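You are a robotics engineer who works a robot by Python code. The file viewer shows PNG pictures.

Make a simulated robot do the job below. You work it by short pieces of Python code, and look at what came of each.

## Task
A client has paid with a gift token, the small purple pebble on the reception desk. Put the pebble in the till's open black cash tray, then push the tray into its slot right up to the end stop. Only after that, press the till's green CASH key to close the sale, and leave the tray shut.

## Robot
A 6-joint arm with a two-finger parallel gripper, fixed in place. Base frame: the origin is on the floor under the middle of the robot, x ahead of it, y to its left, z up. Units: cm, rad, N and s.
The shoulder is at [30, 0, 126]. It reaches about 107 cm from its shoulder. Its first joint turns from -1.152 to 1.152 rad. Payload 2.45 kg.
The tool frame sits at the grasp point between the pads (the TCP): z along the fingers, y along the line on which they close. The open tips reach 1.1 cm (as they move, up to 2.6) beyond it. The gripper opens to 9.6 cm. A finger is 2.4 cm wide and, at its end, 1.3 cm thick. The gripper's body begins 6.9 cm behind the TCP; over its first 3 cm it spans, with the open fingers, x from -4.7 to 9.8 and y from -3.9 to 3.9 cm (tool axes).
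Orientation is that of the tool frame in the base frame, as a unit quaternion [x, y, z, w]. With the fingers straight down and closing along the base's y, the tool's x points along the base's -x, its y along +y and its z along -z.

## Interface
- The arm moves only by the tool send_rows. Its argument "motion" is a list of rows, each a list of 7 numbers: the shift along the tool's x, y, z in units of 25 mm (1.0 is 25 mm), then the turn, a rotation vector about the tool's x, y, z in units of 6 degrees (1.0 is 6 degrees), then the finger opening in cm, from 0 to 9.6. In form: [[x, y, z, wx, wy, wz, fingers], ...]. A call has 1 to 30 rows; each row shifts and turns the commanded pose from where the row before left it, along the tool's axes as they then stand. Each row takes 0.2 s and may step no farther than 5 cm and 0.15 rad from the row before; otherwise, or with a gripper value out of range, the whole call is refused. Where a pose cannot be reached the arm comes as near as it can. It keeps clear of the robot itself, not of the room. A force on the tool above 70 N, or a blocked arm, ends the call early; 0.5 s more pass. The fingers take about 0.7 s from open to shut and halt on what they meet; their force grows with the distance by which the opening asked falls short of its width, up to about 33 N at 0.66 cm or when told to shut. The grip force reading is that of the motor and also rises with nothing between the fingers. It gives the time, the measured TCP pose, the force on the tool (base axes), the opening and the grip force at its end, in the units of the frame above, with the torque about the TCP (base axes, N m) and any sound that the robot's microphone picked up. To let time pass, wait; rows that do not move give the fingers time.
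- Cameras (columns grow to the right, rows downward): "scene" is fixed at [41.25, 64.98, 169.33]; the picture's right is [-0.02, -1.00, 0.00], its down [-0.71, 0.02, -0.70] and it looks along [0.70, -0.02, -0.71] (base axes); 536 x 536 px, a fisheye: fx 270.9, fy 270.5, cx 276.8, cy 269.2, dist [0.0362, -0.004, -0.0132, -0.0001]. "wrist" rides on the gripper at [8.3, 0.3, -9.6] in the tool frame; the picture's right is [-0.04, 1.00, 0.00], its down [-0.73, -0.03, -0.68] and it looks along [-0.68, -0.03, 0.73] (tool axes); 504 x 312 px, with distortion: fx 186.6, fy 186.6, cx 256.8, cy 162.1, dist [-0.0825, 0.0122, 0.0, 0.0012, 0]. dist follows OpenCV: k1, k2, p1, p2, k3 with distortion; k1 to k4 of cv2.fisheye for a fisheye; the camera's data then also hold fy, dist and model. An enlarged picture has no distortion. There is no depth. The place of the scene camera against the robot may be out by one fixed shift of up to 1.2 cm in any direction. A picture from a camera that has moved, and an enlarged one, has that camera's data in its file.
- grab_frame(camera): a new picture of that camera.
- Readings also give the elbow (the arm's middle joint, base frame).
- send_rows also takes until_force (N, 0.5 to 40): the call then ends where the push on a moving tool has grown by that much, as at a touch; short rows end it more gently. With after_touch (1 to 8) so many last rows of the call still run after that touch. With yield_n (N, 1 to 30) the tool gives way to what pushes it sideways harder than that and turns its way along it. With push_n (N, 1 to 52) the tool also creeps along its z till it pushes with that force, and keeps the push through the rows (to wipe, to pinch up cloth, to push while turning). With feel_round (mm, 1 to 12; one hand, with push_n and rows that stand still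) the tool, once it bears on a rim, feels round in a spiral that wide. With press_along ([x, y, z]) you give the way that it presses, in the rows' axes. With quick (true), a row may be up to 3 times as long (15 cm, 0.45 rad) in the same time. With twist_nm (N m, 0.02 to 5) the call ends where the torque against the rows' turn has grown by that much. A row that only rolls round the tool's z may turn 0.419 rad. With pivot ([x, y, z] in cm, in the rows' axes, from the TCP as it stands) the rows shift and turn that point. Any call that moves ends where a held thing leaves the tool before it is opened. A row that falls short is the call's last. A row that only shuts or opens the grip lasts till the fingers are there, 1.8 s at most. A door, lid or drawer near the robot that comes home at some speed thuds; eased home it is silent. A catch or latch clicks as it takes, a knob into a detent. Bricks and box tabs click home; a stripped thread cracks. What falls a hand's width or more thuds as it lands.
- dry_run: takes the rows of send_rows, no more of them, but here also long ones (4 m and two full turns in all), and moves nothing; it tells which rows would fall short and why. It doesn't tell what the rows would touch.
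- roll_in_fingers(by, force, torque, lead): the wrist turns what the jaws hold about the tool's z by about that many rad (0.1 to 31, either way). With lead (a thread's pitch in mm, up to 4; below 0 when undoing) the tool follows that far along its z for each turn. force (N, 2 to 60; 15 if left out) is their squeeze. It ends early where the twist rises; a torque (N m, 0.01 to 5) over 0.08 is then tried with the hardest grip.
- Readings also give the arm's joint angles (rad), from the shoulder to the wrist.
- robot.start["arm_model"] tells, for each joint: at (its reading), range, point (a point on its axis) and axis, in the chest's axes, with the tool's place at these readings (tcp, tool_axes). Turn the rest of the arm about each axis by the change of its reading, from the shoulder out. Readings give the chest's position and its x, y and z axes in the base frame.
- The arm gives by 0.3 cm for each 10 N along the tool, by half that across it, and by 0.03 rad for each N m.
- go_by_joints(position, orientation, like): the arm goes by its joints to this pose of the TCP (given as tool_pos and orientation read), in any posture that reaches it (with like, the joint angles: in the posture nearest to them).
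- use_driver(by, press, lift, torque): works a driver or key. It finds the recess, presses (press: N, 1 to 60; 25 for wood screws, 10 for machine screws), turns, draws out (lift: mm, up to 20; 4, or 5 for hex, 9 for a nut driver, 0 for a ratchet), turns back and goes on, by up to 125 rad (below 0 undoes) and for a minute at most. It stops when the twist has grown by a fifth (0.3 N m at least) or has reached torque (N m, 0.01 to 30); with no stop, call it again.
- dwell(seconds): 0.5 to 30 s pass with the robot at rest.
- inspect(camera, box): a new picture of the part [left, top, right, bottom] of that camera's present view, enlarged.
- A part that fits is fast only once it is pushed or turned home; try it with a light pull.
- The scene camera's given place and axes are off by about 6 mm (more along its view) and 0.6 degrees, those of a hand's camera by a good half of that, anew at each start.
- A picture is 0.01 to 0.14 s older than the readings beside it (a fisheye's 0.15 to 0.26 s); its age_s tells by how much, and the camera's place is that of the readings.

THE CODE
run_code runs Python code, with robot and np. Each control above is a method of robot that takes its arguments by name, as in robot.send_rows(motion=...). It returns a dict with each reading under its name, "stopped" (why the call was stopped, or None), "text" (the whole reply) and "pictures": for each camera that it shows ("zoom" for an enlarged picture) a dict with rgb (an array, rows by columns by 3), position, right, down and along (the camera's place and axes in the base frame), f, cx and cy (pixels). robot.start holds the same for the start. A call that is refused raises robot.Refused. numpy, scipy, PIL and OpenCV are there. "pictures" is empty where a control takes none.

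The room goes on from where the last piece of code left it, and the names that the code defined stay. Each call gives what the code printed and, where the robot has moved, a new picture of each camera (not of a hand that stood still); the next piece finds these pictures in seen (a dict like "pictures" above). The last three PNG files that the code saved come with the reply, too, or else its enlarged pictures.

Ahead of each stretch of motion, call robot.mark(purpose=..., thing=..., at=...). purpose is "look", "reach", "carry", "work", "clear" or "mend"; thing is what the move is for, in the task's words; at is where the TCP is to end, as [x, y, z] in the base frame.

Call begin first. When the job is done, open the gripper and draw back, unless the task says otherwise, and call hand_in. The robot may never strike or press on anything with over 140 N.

Request:
begin()

```text
The code runs in /workdir/runs/start0.
t: 0.0
tool_pos: [102.39, 0.03, 88.35]
orientation: [0.0, 1.0, 0.0, -0.001]
contact_force: [0.4, 0.4, -0.5]
wrist_torque: [-0.02, 0.02, 0.0]
width: 9.61
grip_force: 0.1
joint angles: [-0.002, 0.796, 0.0, 1.213, 0.0, -2.007, 0.002]
elbow: [64.74, 0.09, 97.62]
chest position: [30.27, -0.02, 125.81]
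chest axes: [[1.0, 0.0, -0.0021], [0.0, 1.0, -0.0001], [0.0021, 0.0001, 1.0]]
at 0 s; pictures: scene, wrist
```

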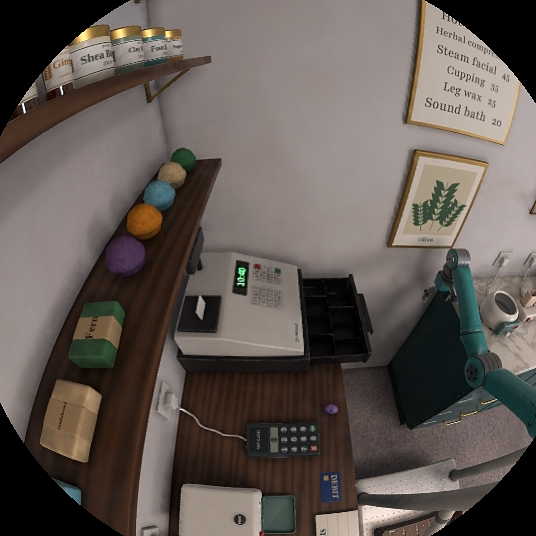

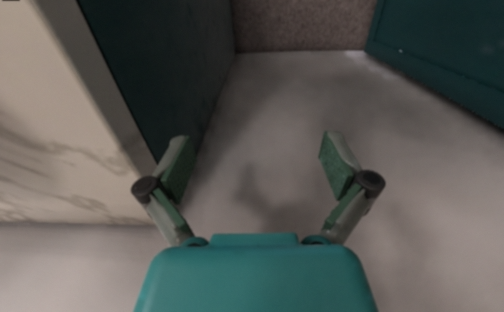

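```python
import json
s=robot.start
for k,v in s.items():
    if k!='pictures': print(k,v)
for c,p in s['pictures'].items():
    print(c,{k:(v if k!='rgb' else v.shape) for k,v in p.items()})
z1=robot.inspect(camera='scene',box=[165,220,385,440])
z2=robot.inspect(camera='scene',box=[230,240,320,330])
z3=robot.inspect(camera='scene',box=[290,365,380,455])
for z in (z1,z2,z3):
    print({k:(v if k!='rgb' else v.shape) for k,v in z['pictures']['zoom'].items()})
```

```text
stopped None
text t: 0.0
tool_pos: [102.39, 0.03, 88.35]
orientation: [0.0, 1.0, 0.0, -0.001]
contact_force: [0.4, 0.4, -0.5]
wrist_torque: [-0.02, 0.02, 0.0]
width: 9.61
grip_force: 0.1
joint angles: [-0.002, 0.796, 0.0, 1.213, 0.0, -2.007, 0.002]
elbow: [64.74, 0.09, 97.62]
chest position: [30.27, -0.02, 125.81]
chest axes: [[1.0, 0.0, -0.0021], [0.0, 1.0, -0.0001], [0.0021, 0.0001, 1.0]]
t 0.0
tool_pos [102.39, 0.03, 88.35]
orientation [0.0, 1.0, 0.0, -0.001]
contact_force [0.4, 0.4, -0.5]
wrist_torque [-0.02, 0.02, 0.0]
width 9.61
grip_force 0.1
joint angles [-0.002, 0.796, 0.0, 1.213, 0.0, -2.007, 0.002]
elbow [64.74, 0.09, 97.62]
chest position [30.27, -0.02, 125.81]
chest axes [[1.0, 0.0, -0.0021], [0.0, 1.0, -0.0001], [0.0021, 0.0001, 1.0]]
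arm_model {'at': [-0.00157, 0.79535, 0.0, 1.21265, 0.0, -2.00695, 0.00157], 'range': [[-1.11701, 1.11701], [-1.46608, 2.16421], [0.0, 0.0], [0.03491, 2.56563], [-2.86234, 2.86234], [-2.00713, 2.00713], [-3.00197, 3.00197]], 'point': [[-0.28, -0.02, 10.1], [-0.26, -0.01, 0.1], [9.3, 0.0, -9.23], [34.47, 0.04, -28.06], [47.65, 0.06, -26.4], [71.94, 0.1, -14.99], [71.97, 0.1, -21.99]], 'axis': [[0.0021, 0.0001, -1.0], [0.0016, -1.0, -0.0001], [0.0, 0.0, 0.0], [0.0016, -1.0, -0.0001], [0.9051, 0.0014, 0.4253], [0.0016, -1.0, -0.0001], [0.0031, 0.0001, -1.0]], 'slides': [False, False, False, False, False, False, False], 'tcp': [72.01, 0.1, -37.15], 'tool_axes': [[-1.0, 0.0001, -0.0031], [0.0001, 1.0, 0.0001], [0.0031, 0.0001, -1.0]]}
scene {'position': array([ 41.25,  64.98, 169.33]), 'right': array([-0.0216, -0.9998,  0.    ]), 'down': array([-0.7147,  0.0154, -0.6993]), 'along': array([ 0.6991, -0.0151, -0.7149]), 'f': 270.9, 'cx': 276.8, 'cy': 269.2, 'fy': 270.5, 'dist': array([ 0.0362, -0.004 , -0.0132, -0.0001]), 'model': 'fisheye', 'age_s': 0.186, 'rgb': (536, 536, 3)}
wrist {'position': array([94.1 ,  0.57, 98.02]), 'right': array([ 3.830e-02,  9.993e-01, -3.000e-04]), 'down': array([ 0.7349, -0.028 ,  0.6775]), 'along': array([ 0.6771, -0.0262, -0.7354]), 'f': 186.6, 'cx': 256.8, 'cy': 162.1, 'fy': 186.6, 'dist': array([-0.0825,  0.0122,  0.    ,  0.0012,  0.    ]), 'model': 'radial', 'age_s': 0.017, 'rgb': (312, 504, 3)}
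{'position': array([ 41.25,  64.98, 169.33]), 'right': array([-0.0216, -0.9998,  0.    ]), 'down': array([-0.7147,  0.0154, -0.6993]), 'along': array([ 0.6991, -0.0151, -0.7149]), 'f': 544.1, 'cx': 272.8, 'cy': 111.8, 'age_s': 0.186, 'rgb': (536, 536, 3)}
{'position': array([ 41.25,  64.98, 169.33]), 'right': array([-0.0216, -0.9998,  0.    ]), 'down': array([-0.7147,  0.0154, -0.6993]), 'along': array([ 0.6991, -0.0151, -0.7149]), 'f': 1576.4, 'cx': 278.5, 'cy': 172.2, 'age_s': 0.186, 'rgb': (536, 536, 3)}
{'position': array([ 41.25,  64.98, 169.33]), 'right': array([-0.0216, -0.9998,  0.    ]), 'down': array([-0.7147,  0.0154, -0.6993]), 'along': array([ 0.6991, -0.0151, -0.7149]), 'f': 1109.8, 'cx': -22.4, 'cy': -408.8, 'age_s': 0.186, 'rgb': (536, 536, 3)}
at 0 s; pictures: 002_zoom.png, 003_zoom.png, 004_zoom.png
```

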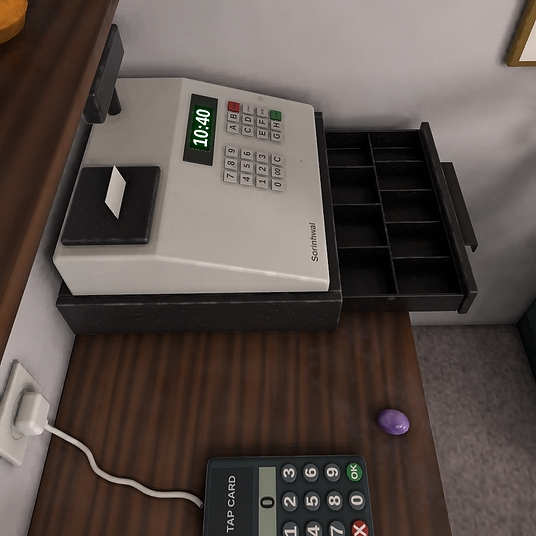

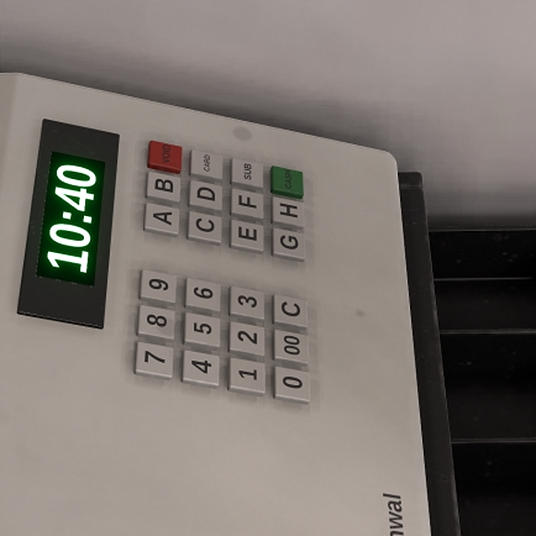

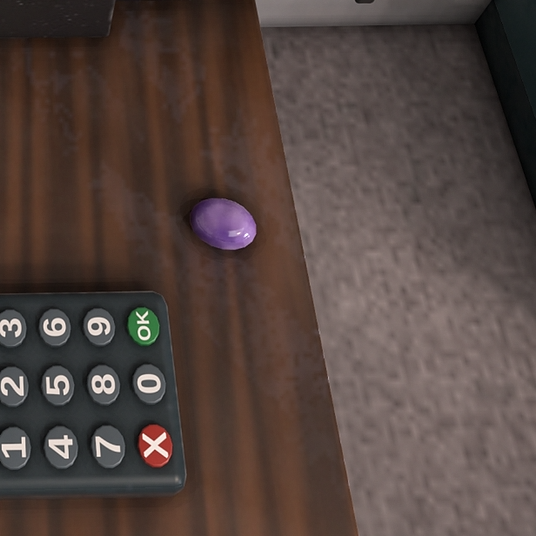

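```python
import cv2
from PIL import Image
from scipy.spatial.transform import Rotation as Rot
def Rc(p): return np.array([p['right'],p['down'],p['along']]).T
def ray(p,u,v):
    m=p.get('model')
    K=np.array([[p['f'],0,p['cx']],[0,p.get('fy',p['f']),p['cy']],[0,0,1.]])
    pt=np.array([[[u,v]]],float)
    if m=='fisheye': x,y=cv2.fisheye.undistortPoints(pt,K,np.array(p['dist'],float))[0,0]
    elif m=='radial': x,y=cv2.undistortPointsIter(pt,K,np.array(p['dist'],float),None,None,(3,100,1e-9))[0,0]
    else: x,y=(u-p['cx'])/p['f'],(v-p['cy'])/p.get('fy',p['f'])
    d=Rc(p)@np.array([x,y,1.]); return np.array(p['position'],float),d/np.linalg.norm(d)
def onp(p,u,v,val,ax=2):
    o,d=ray(p,u,v); return o+d*(val-o[ax])/d[ax]
def proj(p,P):
    P=np.atleast_2d(np.array(P,float)); c=(P-p['position'])@Rc(p)
    K=np.array([[p['f'],0,p['cx']],[0,p.get('fy',p['f']),p['cy']],[0,0,1.]])
    m=p.get('model')
    if m=='fisheye': return cv2.fisheye.projectPoints(c[:,None,:],np.zeros(3),np.zeros(3),K,np.array(p['dist'],float))[0][:,0]
    D=np.array(p['dist'],float) if m=='radial' else np.zeros(5)
    return cv2.projectPoints(c,np.zeros(3),np.zeros(3),K,D)[0][:,0]
def tri(*obs):
    A=np.zeros((3,3));b=np.zeros(3);rs=[ray(*o) for o in obs]
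    for o,d in rs:
        M=np.eye(3)-np.outer(d,d);A+=M;b+=M@o
    P=np.linalg.solve(A,b)
    return P,[round(float(np.linalg.norm(np.cross(P-o,d))),2) for o,d in rs]
np.set_printoptions(precision=2,suppress=True)
Z1,Z2,Z3=[z['pictures']['zoom'] for z in (z1,z2,z3)]
Z4=robot.inspect(camera='scene',box=[290,446,380,536])['pictures']['zoom']
Z5=robot.inspect(camera='scene',box=[336,220,536,420])['pictures']['zoom']
Z6=robot.inspect(camera='scene',box=[285,268,385,378])['pictures']['zoom']
```

```text
at 0 s; pictures: 005_zoom.png, 006_zoom.png, 007_zoom.png
```

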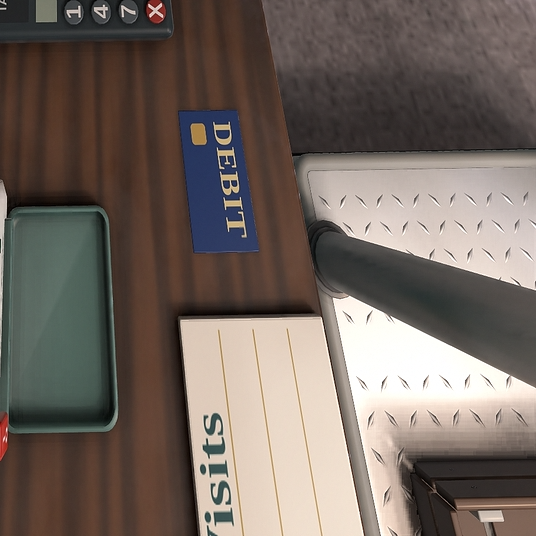

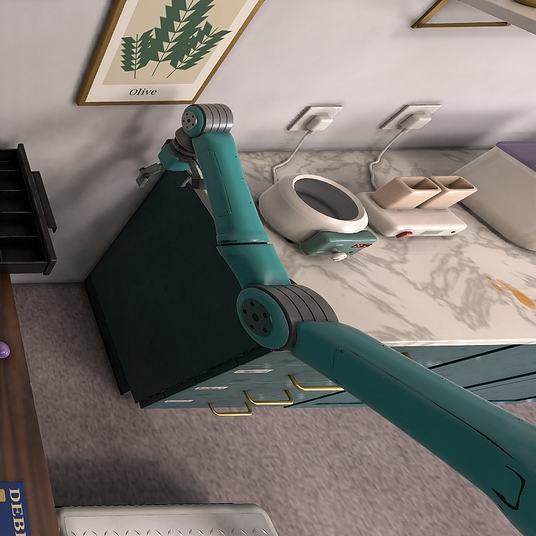

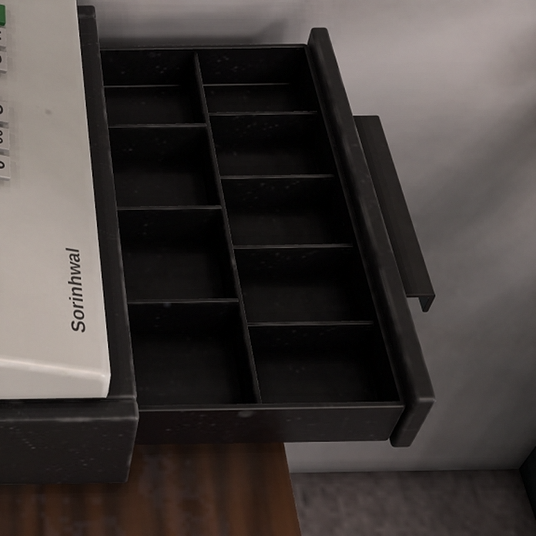

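```python
S=s['pictures']['scene']
for h in (72,76,80,84,88,92,96):
    c=[onp(Z4,*uv,h) for uv in ((178,111),(238,110),(259,250.5),(193,253))]
    print(h,[round(np.linalg.norm(c[i]-c[(i+1)%4]),2) for i in range(4)],'pebble',onp(Z3,223,224,h+1),'deskedge',onp(Z1,409,312,h),onp(Z1,452,535,h),'tillbase',onp(Z1,338,330,h),onp(Z1,75,334,h))
print('wall at floor',onp(Z1,420,325,0),onp(Z1,515,324,0), onp(Z5,20,284,0),onp(Z5,85,282,0))
print('cab',onp(Z5,122,394,0))
W=s['pictures']['wrist']
print('wrist wall floor',onp(W,237,52,0),onp(W,364,50,0))
print(proj(S,s['tool_pos']),proj(Z5,s['tool_pos']))
```

```text
72 [np.float64(6.68), np.float64(10.31), np.float64(6.62), np.float64(10.39)] pebble [66.06 45.31 73.  ] deskedge [84.37 38.98 72.  ] [51.77 39.28 72.  ] tillbase [81.33 52.39 72.  ] [81.63 99.48 72.  ]
76 [np.float64(6.4), np.float64(9.89), np.float64(6.35), np.float64(9.97)] pebble [65.03 46.13 77.  ] deskedge [82.6  40.05 76.  ] [51.34 40.33 76.  ] tillbase [79.68 52.91 76.  ] [79.97 98.06 76.  ]
80 [np.float64(6.13), np.float64(9.46), np.float64(6.07), np.float64(9.54)] pebble [64.   46.94 81.  ] deskedge [80.83 41.12 80.  ] [50.91 41.39 80.  ] tillbase [78.04 53.43 80.  ] [78.31 96.65 80.  ]
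84 [np.float64(5.85), np.float64(9.04), np.float64(5.8), np.float64(9.11)] pebble [62.97 47.76 85.  ] deskedge [79.05 42.19 84.  ] [50.48 42.45 84.  ] tillbase [76.39 53.94 84.  ] [76.65 95.23 84.  ]
88 [np.float64(5.58), np.float64(8.61), np.float64(5.53), np.float64(8.68)] pebble [61.94 48.58 89.  ] deskedge [77.28 43.25 88.  ] [50.04 43.5  88.  ] tillbase [74.74 54.46 88.  ] [74.99 93.81 88.  ]
92 [np.float64(5.3), np.float64(8.19), np.float64(5.26), np.float64(8.26)] pebble [60.91 49.39 93.  ] deskedge [75.51 44.32 92.  ] [49.61 44.56 92.  ] tillbase [73.1  54.98 92.  ] [73.33 92.39 92.  ]
96 [np.float64(5.03), np.float64(7.77), np.float64(4.99), np.float64(7.83)] pebble [59.88 50.21 97.  ] deskedge [73.74 45.39 96.  ] [49.18 45.62 96.  ] tillbase [71.45 55.5  96.  ] [71.67 90.97 96.  ]
wall at floor [112.    17.11   0.  ] [111.67 -12.88   0.  ] [111.42  15.97   0.  ] [111.7 -14.1   0. ]
cab [ 68.7  -13.61   0.  ]
wrist wall floor [113.39  -9.59   0.  ] [113.7   50.84   0.  ]
[[429.44 297.79]] [[149.88 180.41]]
at 0 s; pictures: none, as the robot has not moved
```

```python
h=89.5
b=onp(Z6,128,483,h);print('base corner bottom',b)
t=onp(Z6,137,400,b[0],0);print('base top corner',t)
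print('base far top corner',onp(Z6,95,6,t[2]))
print('body top front corner',onp(Z6,110,375,b[0]+1,0),onp(Z6,107,397,t[2]))
xs=b[0]+1.5
for n,uv in dict(side_top_r=(402,404),side_top_l=(139,408),side_bot_r=(388,440),side_bot_l=(136,444)).items(): print(n,onp(Z6,*uv,xs,0))
zt=onp(Z6,402,404,xs,0)[2]
for n,uv in dict(far_r=(306,45),far_l=(102,49),div_near=(259,403),div_far=(195,50),d1=(247,324),d1r=(376,322),d2=(233,247),d3=(222,178),d4=(209,115),e1=(238,300),e2=(220,207),e3=(207,124)).items(): print(n,onp(Z6,*uv,zt))
for n,uv in dict(front_top_near=(434,399),front_top_near_in=(416,399),front_bot_near=(410,446)).items(): print(n,onp(Z6,*uv,b[0]+0.3,0))
zf=onp(Z6,434,399,b[0]+0.3,0)[2]
print('front far',onp(Z6,327,27,zf))
for z in (93,94,95,96): print('handle',z,onp(Z6,436,294,z),onp(Z6,379,116,z),onp(Z6,407,295,z))
for z in (100,102,104,106): print('cash',z,onp(Z2,287,180,z),onp(Z2,165,155,z),onp(Z2,292,382,z))
print('pebble',onp(Z3,223,224,h+1),onp(Z3,191,217,h+1),onp(Z3,257,232,h+1),onp(Z3,220,198,h+1),onp(Z3,228,250,h+1))
print('terminal',onp(Z3,165,292,h+2.5),onp(Z3,186,485,h+2.5))
im=Z6['rgb'].astype(float); Image.fromarray(np.clip(255*(im/255)**0.5,0,255).astype(np.uint8)).resize((1072,1072),Image.LANCZOS).save('a.png')
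Z7=robot.inspect(camera='scene',box=[305,383,357,435])['pictures']['zoom']
Image.fromarray(Z7['rgb']).save('b.png')
```

```text
base corner bottom [74.09 54.74 89.5 ]
base top corner [ 74.09  55.23 101.63]
base far top corner [107.2   54.93 101.63]
body top front corner [ 75.09  56.85 102.89] [ 74.32  57.01 101.63]
side_top_r [75.59 37.71 97.23]
side_top_l [75.59 54.55 97.42]
side_bot_r [75.59 37.33 91.96]
side_bot_l [75.59 54.27 92.16]
far_r [106.65  37.34  97.23]
far_l [106.57  54.12  97.23]
div_near [75.86 46.82 97.23]
div_far [106.29  46.53  97.23]
d1 [81.45 46.61 97.23]
d1r [81.41 37.91 97.23]
d2 [87.49 46.55 97.23]
d3 [93.46 46.37 97.23]
d4 [99.47 46.42 97.23]
e1 [83.27 46.91 97.23]
e2 [90.89 46.93 97.23]
e3 [98.58 46.71 97.23]
front_top_near [ 74.39  36.83 100.33]
front_top_near_in [ 74.39  37.96 100.38]
front_bot_near [74.39 36.61 93.69]
front far [105.73  36.45 100.33]
handle 93 [85.91 31.41 93.  ] [102.47  31.37  93.  ] [85.88 33.53 93.  ]
handle 94 [85.33 31.85 94.  ] [101.67  31.81  94.  ] [85.29 33.95 94.  ]
handle 95 [84.74 32.29 95.  ] [100.87  32.25  95.  ] [84.71 34.36 95.  ]
handle 96 [84.16 32.73 96.  ] [100.06  32.69  96.  ] [84.12 34.77 96.  ]
cash 100 [108.37  63.01 100.  ] [110.7   70.54 100.  ] [ 93.06  63.13 100.  ]
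cash 102 [106.43  63.07 102.  ] [108.69  70.38 102.  ] [ 91.57  63.18 102.  ]
cash 104 [104.5   63.12 104.  ] [106.69  70.22 104.  ] [ 90.07  63.23 104.  ]
cash 106 [102.56  63.18 106.  ] [104.69  70.06 106.  ] [ 88.58  63.29 106.  ]
pebble [61.55 48.88 90.5 ] [62.   50.86 90.5 ] [61.05 46.81 90.5 ] [63.06 48.81 90.5 ] [60.08 48.83 90.5 ]
terminal [57.58 53.33 92.  ] [48.48 53.46 92.  ]
at 0 s; pictures: a.png, b.png
```

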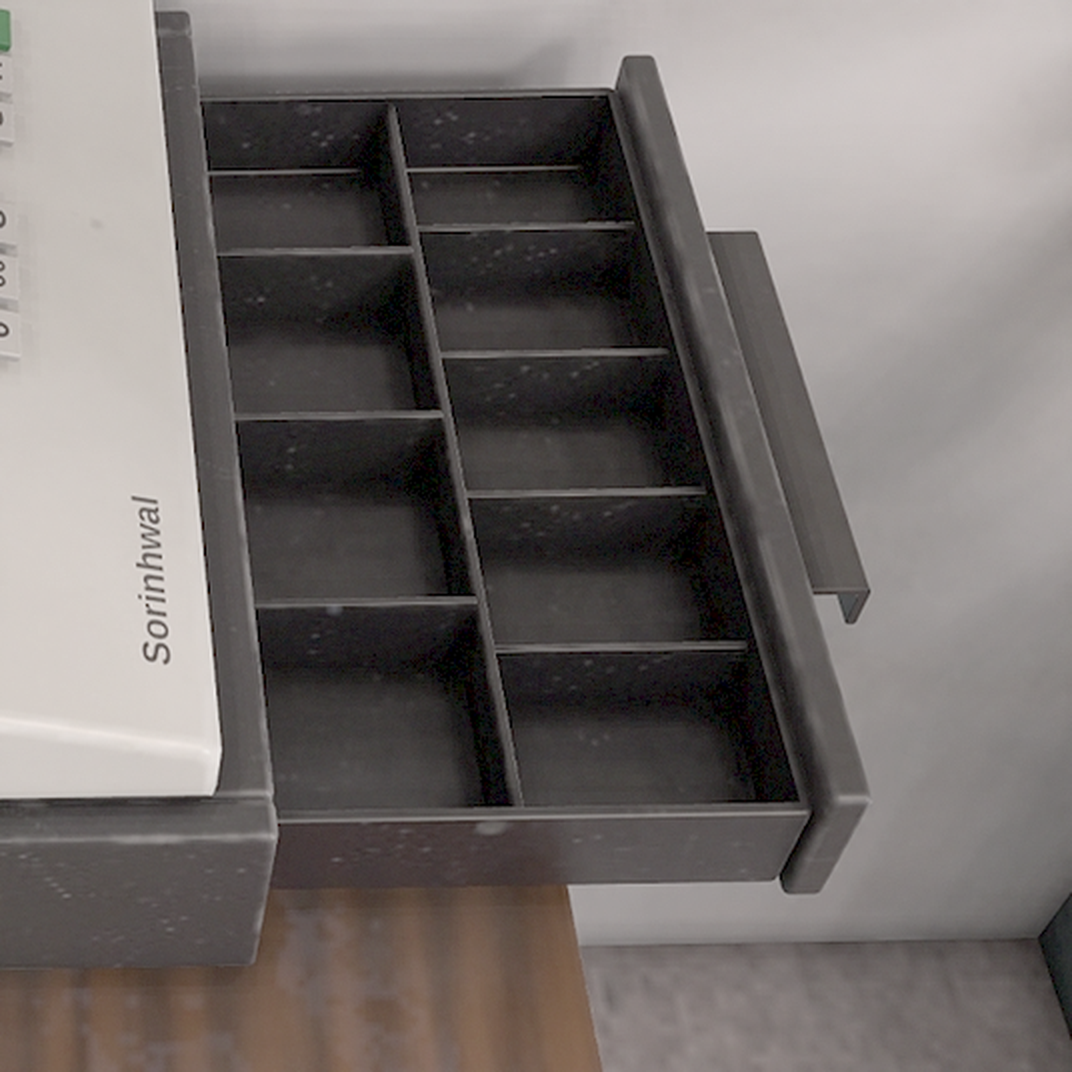

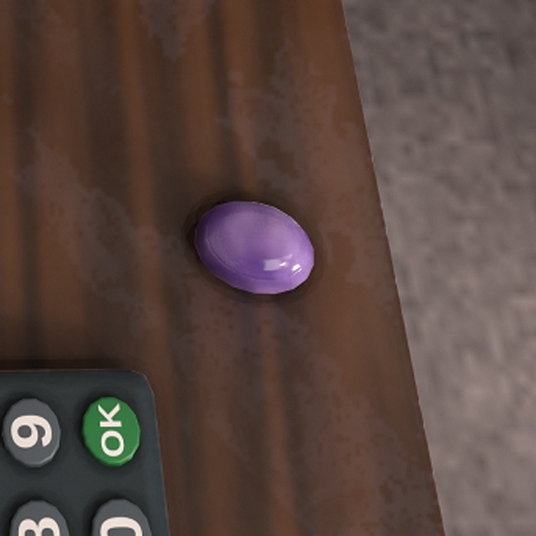

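```python
from scipy.optimize import least_squares
AM=s['arm_model'];CH=np.array(s['chest position']);CA=np.array(s['chest axes']).T
q0=np.array(AM['at']);PT=np.array(AM['point']);AX=np.array(AM['axis']);RG=np.array(AM['range'])
IDX=[0,1,3,4,5,6]
def fk(q,pts=False):
    R=np.eye(3);t=np.zeros(3);J=[]
    for i in IDX:
        J.append(CH+CA@(R@PT[i]+t))
        Ri=Rot.from_rotvec(AX[i]/np.linalg.norm(AX[i])*(q[i]-q0[i])).as_matrix()
        t=t+R@(PT[i]-Ri@PT[i]);R=R@Ri
    p=CH+CA@(R@np.array(AM['tcp'])+t);Rt=CA@R@np.array(AM['tool_axes']).T
    return (p,Rt,np.array(J)) if pts else (p,Rt)
def ik(p,R,qi=None):
    qi=q0.copy() if qi is None else np.array(qi,float)
    def f(x):
        q=np.zeros(7);q[IDX]=x;pp,RR=fk(q)
        return np.r_[pp-p,30*Rot.from_matrix(RR@R.T).as_rotvec()]
    r=least_squares(f,qi[IDX]);q=np.zeros(7);q[IDX]=r.x
    return q,np.linalg.norm(r.fun)
def ori(az,lean,roll=0):
    # fingers lean by 'lean' deg toward azimuth az; camera on the near side
    R0=np.diag([-1.,1,-1])
    return Rot.from_euler('z',az,degrees=True).as_matrix()@Rot.from_euler('y',-lean,degrees=True).as_matrix()@R0@Rot.from_euler('z',roll,degrees=True).as_matrix()
print(fk(q0),ori(90,30))
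def minlean(p,az,lim=1.98):
    for l in range(0,90,1):
        q,e=ik(np.array(p,float),ori(az,l))
        if e<0.05 and abs(q[5])<lim and q[3]>0.1: return l,q,fk(q,True)[2][2]
for p,az in (([61.5,49,92.4],72),([61.5,49,92.4],57),([59.5,44,99],65),([66,44,104],55),([80,42,104],30),([90.5,42.3,103],0),([90.5,42.3,95],0),([96.5,42.3,103],0),([96.5,42.3,95],0),([87,50,95],90),([90.5,30,97],90),([90.5,30,97],60),([90.5,51,97],90),([102,62,107],40),([102,62,107],70),([80,20,102],30)):
    print(p,az,minlean(p,az))
Z8=robot.inspect(camera='scene',box=[410,255,470,315])['pictures']['zoom']
```

```text
(array([102.2 ,   0.08,  88.51]), array([[-1.,  0.,  0.],
       [ 0.,  1.,  0.],
       [-0., -0., -1.]])) [[-0.   -1.    0.  ]
 [-0.87  0.    0.5 ]
 [-0.5   0.   -0.87]]
[61.5, 49, 92.4] 72 (26, array([-0.95,  0.36,  0.  ,  2.05,  0.14, -1.97, -0.22]), array([41.37, 15.84, 85.69]))
[61.5, 49, 92.4] 57 (25, array([-1.  ,  0.36,  0.  ,  2.05, -0.  , -1.98,  0.  ]), array([40.59, 16.47, 85.73]))
[59.5, 44, 99] 65 (38, array([-0.93,  0.28,  0.  ,  2.34,  0.14, -1.96, -0.11]), array([39.8 , 13.04, 84.29]))
[66, 44, 104] 55 (42, array([-0.86,  0.41,  0.  ,  2.29,  0.07, -1.96, -0.05]), array([43.96, 16.14, 86.63]))
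[80, 42, 104] 30 (35, array([-0.74,  0.59,  0.  ,  1.98, -0.13, -1.97,  0.13]), array([50.74, 18.93, 91.13]))
[90.5, 42.3, 103] 0 (26, array([-0.69,  0.81,  0.  ,  1.54, -0.31, -1.97,  0.52]), array([56.95, 22.42, 98.18]))
[90.5, 42.3, 95] 0 (14, array([-0.65,  0.79,  0.  ,  1.38, -0.16, -1.97,  0.58]), array([57.46, 21.04, 97.61]))
[96.5, 42.3, 103] 0 (14, array([-0.61,  1.  ,  0.  ,  1.18, -0.15, -1.97,  0.53]), array([ 62.61,  22.54, 105.25]))
[96.5, 42.3, 95] 0 (0, array([-0.57,  1.04,  0.  ,  0.9 ,  0.  , -1.94,  0.57]), array([ 64.16,  21.7 , 106.93]))
[87, 50, 95] 90 (10, array([-0.68,  0.88,  0.  ,  1.21,  0.15, -1.97, -0.82]), array([ 58.77,  23.28, 100.85]))
[90.5, 30, 97] 90 (37, array([-0.27,  0.64,  0.  ,  1.63,  0.68, -1.97, -0.93]), array([58.74,  7.89, 92.58]))
[90.5, 30, 97] 60 (26, array([-0.37,  0.61,  0.  ,  1.75,  0.3 , -1.98, -0.5 ]), array([56.98, 10.45, 91.83]))
[90.5, 51, 97] 90 (0, array([-0.7 ,  1.07,  0.  ,  0.89,  0.  , -1.96, -0.87]), array([ 61.36,  26.42, 108.12]))
[102, 62, 107] 40 (29, array([-0.71,  1.44,  0.  ,  0.3 , -0.01, -1.23,  0.02]), array([ 63.8 ,  29.18, 124.06]))
[102, 62, 107] 70 (34, array([-0.64,  1.47,  0.  ,  0.2 ,  0.34, -1.18, -0.63]), array([ 65.88,  26.65, 125.62]))
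[80, 20, 102] 30 (41, array([-0.33,  0.33,  0.  ,  2.35,  0.14, -1.97, -0.09]), array([47.39,  5.9 , 85.15]))
at 0 s; pictures: 009_zoom.png
```

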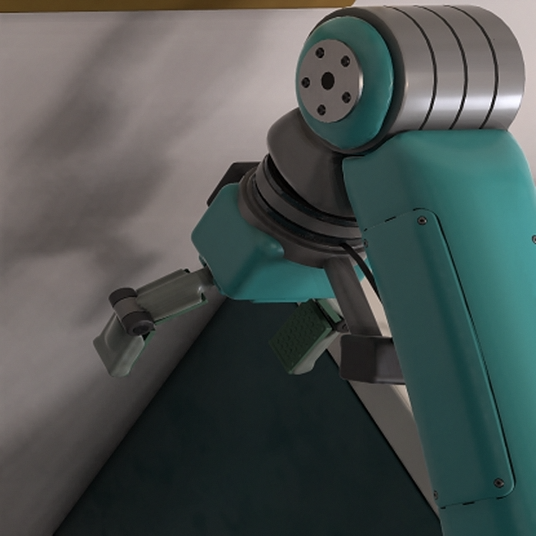

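```python
from scipy.interpolate import CubicSpline, PchipInterpolator
from scipy.spatial.transform import RotationSpline, Slerp
CUR={'p':np.array(s['tool_pos'],float),'R':Rot.from_quat(s['orientation']).as_matrix(),'w':9.6,'q':np.array(s['joint angles'])}
def to_rows(poses,ws,p=None,R=None):
    p=CUR['p'].copy() if p is None else p;R=CUR['R'].copy() if R is None else R;rows=[]
    for (pp,RR),w in zip(poses,ws):
        rows.append([*(R.T@(pp-p)/2.5),*(Rot.from_matrix(R.T@RR).as_rotvec()/np.radians(6)),float(w)]);p,R=pp,RR
    return [[float(x) for x in r] for r in rows]
def path(wps,n,ease=True):
    P=np.array([CUR['p']]+[np.array(w[0],float) for w in wps]);Rs=Rot.from_matrix([CUR['R']]+[w[1] for w in wps])
    d=[max(np.linalg.norm(P[i+1]-P[i]),25*(Rs[i].inv()*Rs[i+1]).magnitude()) for i in range(len(P)-1)]
    T=np.r_[0,np.cumsum(d)];T/=T[-1]
    v=np.ones(n)
    if ease:
        k=min(3,n//3)
        for i in range(k): v[i]=v[-1-i]=(i+1)/(k+1)
    u=np.cumsum(v)/v.sum();u[-1]=1
    ps=PchipInterpolator(T,P)(u) if len(P)>2 else P[0]+u[:,None]*(P[1]-P[0])
    rv=np.array([(Rs[0].inv()*r).as_rotvec() for r in Rs])
    rr=PchipInterpolator(T,rv)(u) if len(P)>2 else u[:,None]*rv[1]
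    return [(p,(Rs[0]*Rot.from_rotvec(r)).as_matrix()) for p,r in zip(ps,rr)]
def check(poses):
    q=CUR['q']
    for p,R in poses:
        q,e=ik(p,R,q);J=fk(q,True)[2]
        print(p,'q',q[IDX],'e%.2f'%e,'elbow',J[2],'cam',p+R@[9.8,0,-6.9])
def upd(r):
    CUR.update(p=np.array(r['tool_pos'],float),R=Rot.from_quat(r['orientation']).as_matrix(),q=np.array(r['joint angles']))
    print(r['text'])
A=([76,22,100],ori(42,43))
poses=path([([90,10,93.5],ori(18,21)),A],15)
check(poses)
rows=to_rows(poses,np.linspace(9.6,6.0,15))
print(robot.dry_run(motion=rows)['text'])
```

```text
[101.82   0.47  88.57] q [-0.01  0.78  1.25  0.   -2.01 -0.01] e0.00 elbow [64.2  0.2 97.1] cam [91.91  0.34 95.32]
[100.69   1.37  89.03] q [-0.02  0.74  1.34  0.   -2.02 -0.02] e0.00 elbow [63.    0.6  95.73] cam [90.56  0.95 95.42]
[98.99  2.71 89.71] q [-0.04  0.68  1.46  0.01 -2.04 -0.04] e0.00 elbow [61.27  1.14 93.96] cam [88.57  1.84 95.56]
[96.74  4.5  90.63] q [-0.06  0.62  1.6   0.02 -2.05 -0.07] e0.00 elbow [59.08  1.79 91.98] cam [86.01  2.99 95.76]
[94.5   6.31 91.56] q [-0.09  0.56  1.73  0.03 -2.05 -0.09] e0.00 elbow [57.01  2.35 90.35] cam [83.57  4.12 95.96]
[92.28  8.12 92.51] q [-0.11  0.51  1.84  0.05 -2.05 -0.11] e0.00 elbow [55.04  2.84 88.97] cam [81.24  5.24 96.18]
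[90.07  9.94 93.47] q [-0.14  0.46  1.94  0.07 -2.04 -0.13] e0.00 elbow [53.18  3.29 87.82] cam [79.01  6.37 96.42]
[87.87 11.77 94.44] q [-0.17  0.42  2.03  0.09 -2.03 -0.14] e0.00 elbow [51.42  3.67 86.83] cam [76.9   7.5  96.68]
[85.69 13.61 95.42] q [-0.2   0.38  2.12  0.12 -2.02 -0.16] e0.00 elbow [49.75  3.97 85.99] cam [74.89  8.63 96.96]
[83.51 15.46 96.42] q [-0.23  0.34  2.2   0.15 -2.   -0.17] e0.00 elbow [48.18  4.18 85.28] cam [73.    9.77 97.24]
[81.35 17.32 97.43] q [-0.26  0.3   2.27  0.19 -1.98 -0.18] e0.00 elbow [46.7   4.34 84.66] cam [71.21 10.93 97.53]
[79.2  19.19 98.45] q [-0.29  0.27  2.33  0.23 -1.96 -0.19] e0.00 elbow [45.33  4.46 84.15] cam [69.52 12.14 97.85]
[77.6  20.59 99.22] q [-0.31  0.25  2.37  0.26 -1.94 -0.19] e0.00 elbow [44.37  4.52 83.81] cam [68.32 13.08 98.1 ]
[76.53 21.53 99.74] q [-0.32  0.24  2.4   0.28 -1.93 -0.2 ] e0.00 elbow [43.76  4.56 83.62] cam [67.55 13.73 98.27]
[ 76.  22. 100.] q [-0.33  0.23  2.41  0.29 -1.92 -0.2 ] e0.00 elbow [43.47  4.58 83.52] cam [67.18 14.06 98.36]
would fall short: row 2, 3, 4, 5 (row 2: joint 5 at its end (1 is at the shoulder); short by 1.0 cm and 0.017 rad; another posture of the arm reaches the last pose)
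at 0 s; pictures: scene, wrist
```

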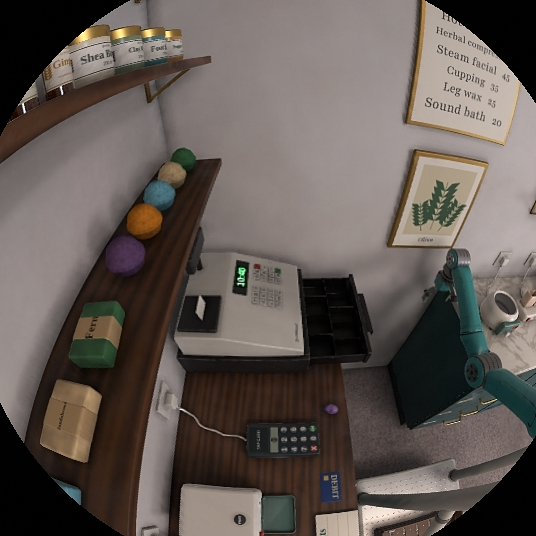

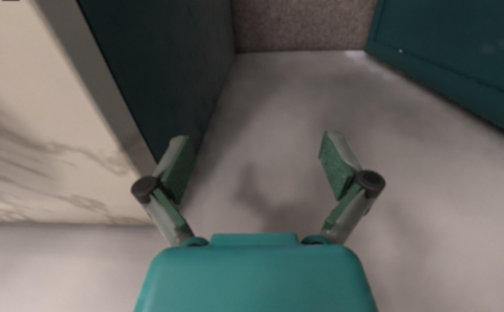

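```python
def prof(n,ein=True,eout=True):
    v=np.ones(n);k=min(3,n//3)
    for i in range(k):
        if ein: v[i]=(i+1)/(k+1)
        if eout: v[-1-i]=(i+1)/(k+1)
    u=np.cumsum(v)/v.sum();u[-1]=1;return u
def jpath(wps,n):
    q,e=ik(CUR['p'],CUR['R'],CUR['q']);Q=[q];P=[CUR['p']];Rs=[CUR['R']]
    for p,R in wps:
        q,e=ik(np.array(p,float),R,q);assert e<0.05,(p,e);Q.append(q);P.append(np.array(p,float));Rs.append(R)
    d=[max(np.linalg.norm(P[i+1]-P[i]),25*Rot.from_matrix(Rs[i].T@Rs[i+1]).magnitude()) for i in range(len(P)-1)]
    T=np.r_[0,np.cumsum(d)];T/=T[-1];Q=np.array(Q);u=prof(n)
    qs=PchipInterpolator(T,Q)(u) if len(Q)>2 else Q[0]+u[:,None]*(Q[1]-Q[0])
    return [fk(q) for q in qs]
A=([76,23,100],ori(44,43))
poses=jpath([A],15);check(poses)
rows=to_rows(poses,np.linspace(9.6,6.0,15))
d=robot.dry_run(motion=rows);print(d['text'], list(d.keys()))
```

```text
[102.22   0.67  88.45] q [-0.01  0.79  1.22  0.01 -2.   -0.  ] e0.00 elbow [64.49  0.24 97.45] cam [92.33  0.49 95.22]
[101.82   1.95  88.66] q [-0.02  0.77  1.27  0.02 -2.   -0.01] e0.00 elbow [63.81  0.72 96.65] cam [91.75  1.4  95.13]
[101.1    3.84  89.04] q [-0.04  0.73  1.35  0.04 -1.99 -0.03] e0.00 elbow [62.74  1.39 95.49] cam [90.78  2.74 95.03]
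[99.9   6.3  89.64] q [-0.07  0.68  1.45  0.06 -1.98 -0.04] e0.00 elbow [61.24  2.22 93.99] cam [89.33  4.46 94.97]
[98.43  8.68 90.34] q [-0.1   0.64  1.55  0.09 -1.98 -0.06] e0.00 elbow [59.65  2.96 92.57] cam [87.69  6.09 94.99]
[96.69 10.96 91.16] q [-0.13  0.59  1.65  0.11 -1.97 -0.08] e0.00 elbow [57.98  3.6  91.21] cam [85.88  7.62 95.1 ]
[94.69 13.12 92.07] q [-0.16  0.54  1.75  0.14 -1.96 -0.1 ] e0.00 elbow [56.23  4.13 89.94] cam [83.89  9.03 95.28]
[92.44 15.14 93.07] q [-0.19  0.5   1.85  0.16 -1.96 -0.12] e0.00 elbow [54.43  4.56 88.74] cam [81.75 10.32 95.54]
[89.94 17.01 94.16] q [-0.21  0.45  1.95  0.19 -1.95 -0.13] e0.00 elbow [52.56  4.88 87.62] cam [79.44 11.48 95.88]
[87.21 18.69 95.34] q [-0.24  0.4   2.05  0.22 -1.94 -0.15] e0.00 elbow [50.66  5.09 86.58] cam [77.   12.49 96.3 ]
[84.26 20.19 96.59] q [-0.27  0.36  2.15  0.24 -1.93 -0.17] e0.00 elbow [48.71  5.17 85.63] cam [74.42 13.35 96.79]
[81.09 21.48 97.91] q [-0.3   0.31  2.25  0.27 -1.93 -0.19] e0.00 elbow [46.74  5.14 84.77] cam [71.72 14.04 97.36]
[78.6  22.31 98.94] q [-0.32  0.28  2.32  0.28 -1.92 -0.2 ] e0.00 elbow [45.25  5.04 84.19] cam [69.62 14.45 97.84]
[76.88 22.78 99.64] q [-0.34  0.25  2.37  0.3  -1.92 -0.21] e0.00 elbow [44.26  4.93 83.82] cam [68.18 14.66 98.19]
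[ 76.  23. 100.] q [-0.34  0.24  2.4   0.3  -1.92 -0.21] e0.00 elbow [43.76  4.87 83.65] cam [67.46 14.75 98.36]
every row is in reach ['stopped', 'text', 'every row is in reach', 'pictures']
at 0 s; pictures: scene, wrist
```

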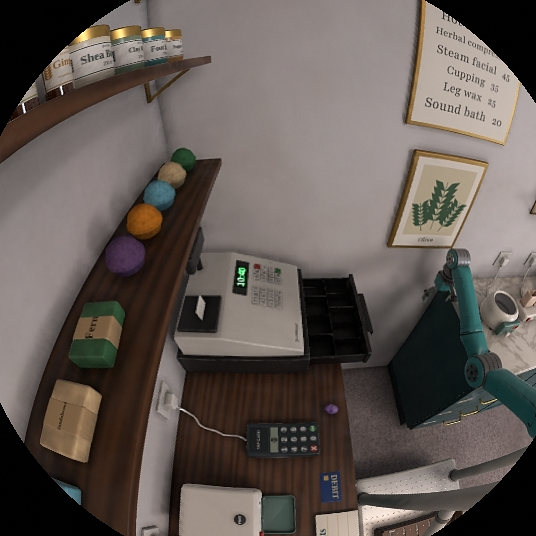

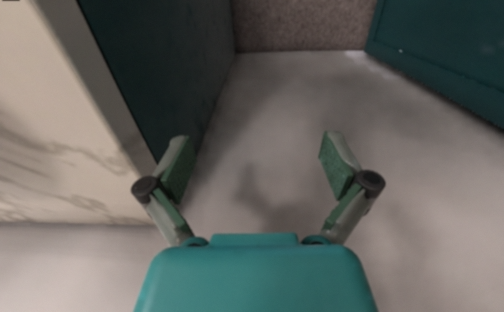

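```python
robot.mark(purpose='reach',thing='small purple pebble',at=[61.5,48.5,92.5])
r=robot.send_rows(motion=rows);upd(r)
W1=r['pictures'].get('wrist') or robot.grab_frame(camera='wrist')['pictures']['wrist']
```

```text
t: 4.2
tool_pos: [75.9, 23.12, 100.03]
orientation: [-0.349, 0.863, 0.139, 0.339]
contact_force: [0.0, 0.3, -0.5]
wrist_torque: [-0.02, -0.01, 0.0]
width: 6.0
grip_force: 0.0
joint angles: [-0.344, 0.239, 0.0, 2.405, 0.307, -1.923, -0.209]
elbow: [43.74, 4.9, 83.62]
joints allow a turn about the tool's z of: [3.142, -2.793]
chest position: [30.23, 0.01, 125.82]
chest axes: [[1.0, 0.0, -0.0017], [0.0, 1.0, -0.0003], [0.0017, 0.0003, 1.0]]
at 4 s; pictures: scene, wrist
```

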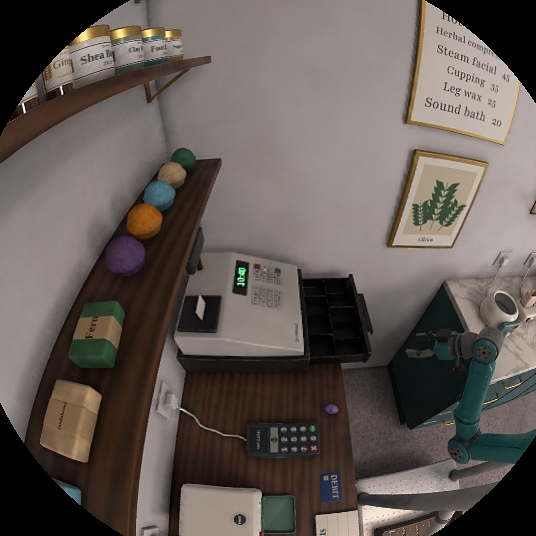

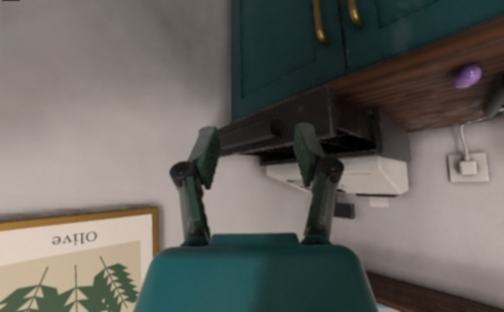

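```python
def zoom(cam,box): return robot.inspect(camera=cam,box=box)['pictures']['zoom']
def save(p,name,k=2,g=1.0):
    im=np.clip(255*(p['rgb']/255.)**g,0,255).astype(np.uint8)
    Image.fromarray(im).resize((im.shape[1]*k,im.shape[0]*k),Image.LANCZOS).save(name)
WA=zoom('wrist',[205,70,425,210]);WB=zoom('wrist',[420,45,504,110]);SA=zoom('scene',[398,315,478,395])
save(WA,'a.png',2,0.6);save(WB,'b.png',1);save(SA,'c.png',2,0.7)
print(WA['rgb'].shape,WB['rgb'].shape)
print(tri((W1,467,76),(Z3,223,224)))
```

```text
(313, 504, 3) (313, 504, 3)
(array([62.59, 48.74, 89.36]), [0.73, 0.73])
at 4 s; pictures: a.png, b.png, c.png
```

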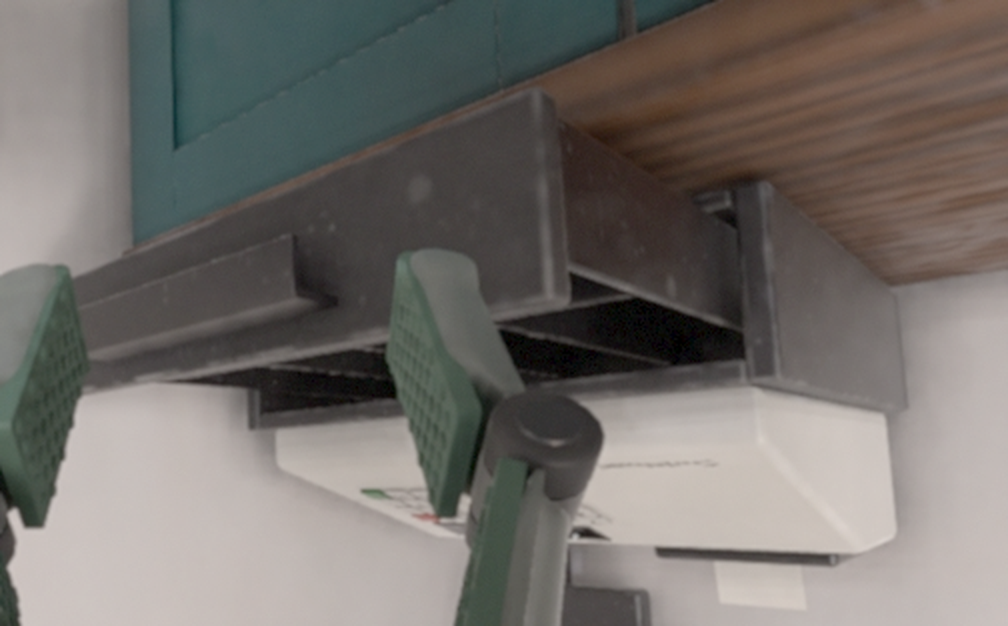

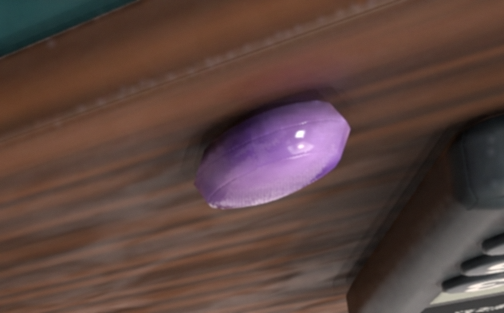

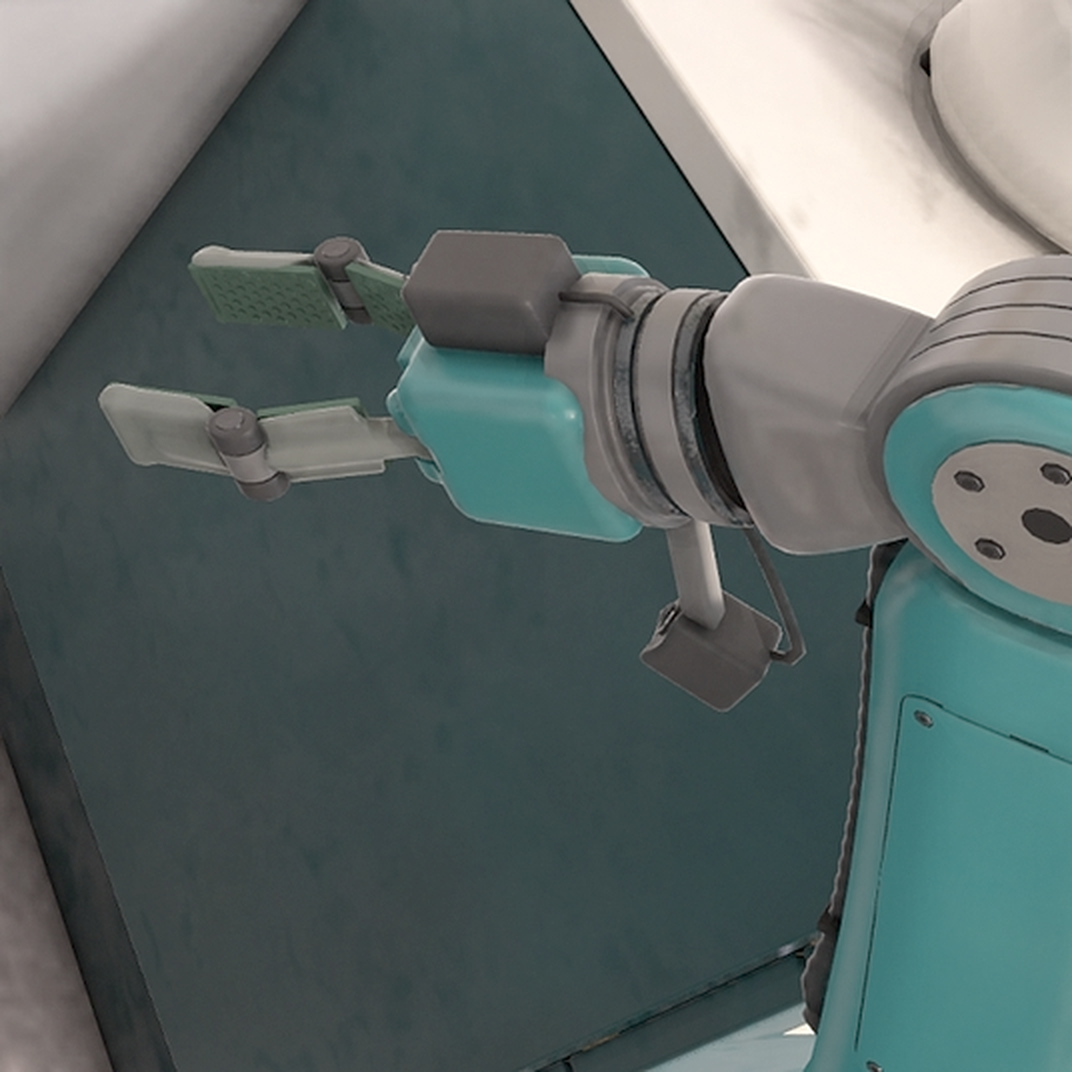

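```python
def h2(u,v,k=2): return ((u+.5)/k-.5,(v+.5)/k-.5)
def tagS(p): p['cam']='s';return p
def tagW(p,r):
    p['cam']='w';p['Rt']=Rot.from_quat(r['orientation']).as_matrix();p['pt']=np.array(r['tool_pos'],float);return p
for p in (S,Z1,Z2,Z3,Z4,Z5,Z6,Z7,Z8,SA): tagS(p)
for p in (W1,WA,WB): tagW(p,r)
tagW(W,s);r1=r
def corr(p,x):
    q=dict(p)
    if p['cam']=='s': dp=x[0:3];dR=Rot.from_rotvec(np.radians(x[3:6])).as_matrix()
    else: dp=p['Rt']@x[6:9];dR=Rot.from_rotvec(p['Rt']@np.radians(x[9:12])).as_matrix()
    q['position']=p['position']+dp
    for k in ('right','down','along'): q[k]=dR@p[k]
    return q
OBS={
 'front_top':[(WA,*h2(553,303)),(Z6,*h2(868,799))],
 'front_bot':[(WA,*h2(537,88)),(Z6,*h2(820,892))],
 'base_bot':[(WA,*h2(768,181)),(Z6,*h2(254,965))],
 'base_top':[(WA,*h2(778,378)),(Z6,*h2(274,838))],
 'handle_top':[(WA,*h2(297,293)),(Z6,*h2(869,590))],
 'handle_bot':[(WA,*h2(293,235)),(Z6,*h2(855,622))],
 'cash':[(WA,*h2(376,493)),(Z2,287,180)],
 'void':[(WA,*h2(427,517)),(Z2,165,155)],
 'base_far':[(WA,*h2(250,429)),(Z6,*h2(188,13))],
 'body_corner':[(WA,*h2(760,440)),(Z6,*h2(219,750))],
 'side_top':[(WA,*h2(570,266)),(Z6,*h2(806,812))],
 'pebble':[(WB,272,154),(Z7,254,247)],
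}
# fingertip pad corners (tool frame, at 6.0 cm opening), seen by both cameras
R1=W1['Rt'];p1=W1['pt']
OBS['tipA+']=[(WA,*h2(66,266)),(SA,*h2(221,321))]
OBS['tipA-']=[(WA,*h2(88,362)),(SA,*h2(190,265))]
KNOWN=[]
def bundle(verbose=True):
    names=list(OBS);P0=np.array([tri(*OBS[n])[0] for n in names])
    sig=np.array([.7,.7,.7,.45,.45,.45,.25,.25,.25,.25,.25,.25])
    def f(v):
        x=v[:12];P=v[12:].reshape(-1,3);res=[x/sig]
        for n,Pn in zip(names,P):
            for p,u,vv in OBS[n]:
                o,d=ray(corr(p,x),u,vv);e=Pn-o;L=np.linalg.norm(e)
                res.append(np.cross(d,e)/np.hypot(0.06,L*(0.001 if p['cam']=='s' else 0.003)))
        D=dict(zip(names,P))
        for k in KNOWN: res.append(np.atleast_1d(k(D,x)))
        return np.concatenate(res)
    so=least_squares(f,np.r_[np.zeros(12),P0.ravel()],loss='soft_l1')
    x=so.x[:12];D=dict(zip(names,so.x[12:].reshape(-1,3)))
    if verbose:
        print('x',x,'cost',so.cost)
        for n in names: print(n,D[n],tri(*[(corr(p,x),u,v) for p,u,v in OBS[n]])[1])
    return x,D
tl=lambda P,p:p['Rt'].T@(P-p['pt'])
KNOWN=[lambda D,x:(tl(D['tipA+'],W1)[:2]-[1.15,-3.0])/0.15,lambda D,x:(tl(D['tipA-'],W1)[:2]-[-1.15,-3.0])/0.15,
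       lambda D,x:(D['base_top'][2]-D['base_far'][2])/0.2, lambda D,x:(D['base_top'][:2]-D['base_bot'][:2])/0.2]
X,D=bundle()
print(tl(D['tipA+'],W1),tl(D['tipA-'],W1))
for h in (88,89,90):
    c=[onp(corr(Z4,X),*uv,h) for uv in ((178,111),(238,110),(259,250.5),(193,253))]
    print(h,[round(float(np.linalg.norm(c[i]-c[(i+1)%4])),2) for i in range(4)])
```

```text
x [ 0.67  0.8  -0.73  0.77 -0.13  0.36  0.31  0.26 -0.12 -0.08  0.07  0.02] cost 5.883453431177566
front_top [76.85 37.64 96.43] [0.06, 0.06]
front_bot [76.88 37.52 89.53] [0.06, 0.06]
base_bot [75.15 56.88 88.51] [0.02, 0.02]
base_top [75.25 56.89 97.85] [0.06, 0.06]
handle_top [85.17 34.91 94.91] [0.0, 0.0]
handle_bot [85.19 34.84 92.73] [0.01, 0.01]
cash [105.2   65.21 103.51] [0.03, 0.03]
void [105.06  72.07 105.89] [0.03, 0.03]
base_far [110.98  56.78  97.94] [0.02, 0.02]
body_corner [ 76.73  58.65 100.65] [0.03, 0.03]
side_top [77.03 39.26 95.01] [0.03, 0.03]
pebble [62.73 50.73 88.79] [0.01, 0.01]
tipA+ [78.56 21.5  97.5 ] [0.0, 0.0]
tipA- [79.86 22.71 99.05] [0.05, 0.05]
[ 1.14 -3.02  2.37] [-1.21 -3.05  2.45]
88 [5.5, 8.51, 5.45, 8.59]
89 [5.43, 8.41, 5.39, 8.48]
90 [5.37, 8.3, 5.32, 8.38]
at 4 s; pictures: none, as the robot has not moved
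```

```python
def outline(p):
    im=p['rgb'].astype(int);m=((im[...,2]-im[...,1]>14)&(im[...,2]>im[...,0]-4)&(im[...,0]>im[...,1]+4)).astype(np.uint8)
    m=cv2.morphologyEx(m,cv2.MORPH_OPEN,np.ones((3,3),np.uint8))
    cs,_=cv2.findContours(m,cv2.RETR_EXTERNAL,cv2.CHAIN_APPROX_NONE);c=max(cs,key=cv2.contourArea)
    return cv2.convexHull(c)[:,0].astype(float)
def fitpeb(views,x,c0):
    rs=[]
    for p in views:
        q=corr(p,x);rs.append([ray(q,*uv) for uv in outline(p)])
    def f(v):
        M=np.diag(1/v[3:6])@Rot.from_euler('z',v[6]).as_matrix().T;res=[]
        for rr in rs:
            for o,d in rr:
                oo=M@(o-v[:3]);dd=M@d;dd/=np.linalg.norm(dd);res.append((np.linalg.norm(np.cross(oo,dd))-1)/np.sqrt(len(rr)))
        return res
    so=least_squares(f,[*c0,2,1.5,.9,1.25]);return so.x,so.cost
v,c=fitpeb([Z7,WB],X,D['pebble']);print(v,np.degrees(v[6]),c)
G=np.array([62.3,49.9,90.7])
B=(G-7.5*ori(69,30)[:,2],ori(69,35));print(B[0])
poses=jpath([([66.5,33.5,99.5],ori(58,41)),B],12);check(poses)
rows=to_rows(poses,np.full(12,6.0));print(robot.dry_run(motion=rows)['text'])
```

```text
[62.75 50.74 88.83  2.08  1.43  1.27  1.36] 77.95691724874698 0.000531460546774872
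[60.96 46.4  97.2 ]
[ 75.28  23.75 100.  ] q [-0.36  0.24  2.4   0.3  -1.92 -0.21] e0.00 elbow [43.54  5.08 83.6 ] cam [66.88 15.36 98.39]
[74.09 25.   99.93] q [-0.39  0.23  2.41  0.3  -1.93 -0.21] e0.00 elbow [43.11  5.41 83.51] cam [65.94 16.36 98.37]
[72.42 26.8  99.83] q [-0.44  0.22  2.42  0.3  -1.94 -0.2 ] e0.00 elbow [42.55  5.92 83.41] cam [64.63 17.81 98.34]
[70.34 29.12 99.68] q [-0.51  0.22  2.43  0.29 -1.95 -0.2 ] e0.00 elbow [41.95  6.62 83.34] cam [63.05 19.71 98.31]
[68.37 31.38 99.56] q [-0.57  0.22  2.44  0.28 -1.96 -0.19] e0.00 elbow [41.43  7.33 83.31] cam [61.57 21.59 98.29]
[66.43 33.57 99.5 ] q [-0.64  0.22  2.44  0.26 -1.96 -0.19] e0.00 elbow [40.93  8.04 83.31] cam [60.13 23.45 98.28]
[64.79 35.91 99.3 ] q [-0.7   0.22  2.42  0.25 -1.96 -0.18] e0.00 elbow [40.62  8.91 83.41] cam [58.97 25.49 98.19]
[63.55 38.57 98.84] q [-0.76  0.24  2.38  0.23 -1.96 -0.18] e0.00 elbow [40.6  10.1  83.67] cam [58.18 27.89 97.97]
[62.51 41.54 98.23] q [-0.83  0.27  2.33  0.21 -1.96 -0.18] e0.00 elbow [40.72 11.59 84.09] cam [57.58 30.63 97.69]
[61.76 43.93 97.71] q [-0.87  0.29  2.28  0.19 -1.95 -0.17] e0.00 elbow [40.83 12.86 84.49] cam [57.15 32.87 97.45]
[61.23 45.57 97.37] q [-0.9   0.31  2.24  0.18 -1.95 -0.17] e0.00 elbow [40.89 13.77 84.8 ] cam [56.83 34.42 97.3 ]
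[60.96 46.4  97.2 ] q [-0.92  0.32  2.23  0.17 -1.95 -0.17] e0.00 elbow [40.91 14.24 84.97] cam [56.66 35.21 97.23]
every row is in reach
at 4 s; pictures: scene, wrist
```

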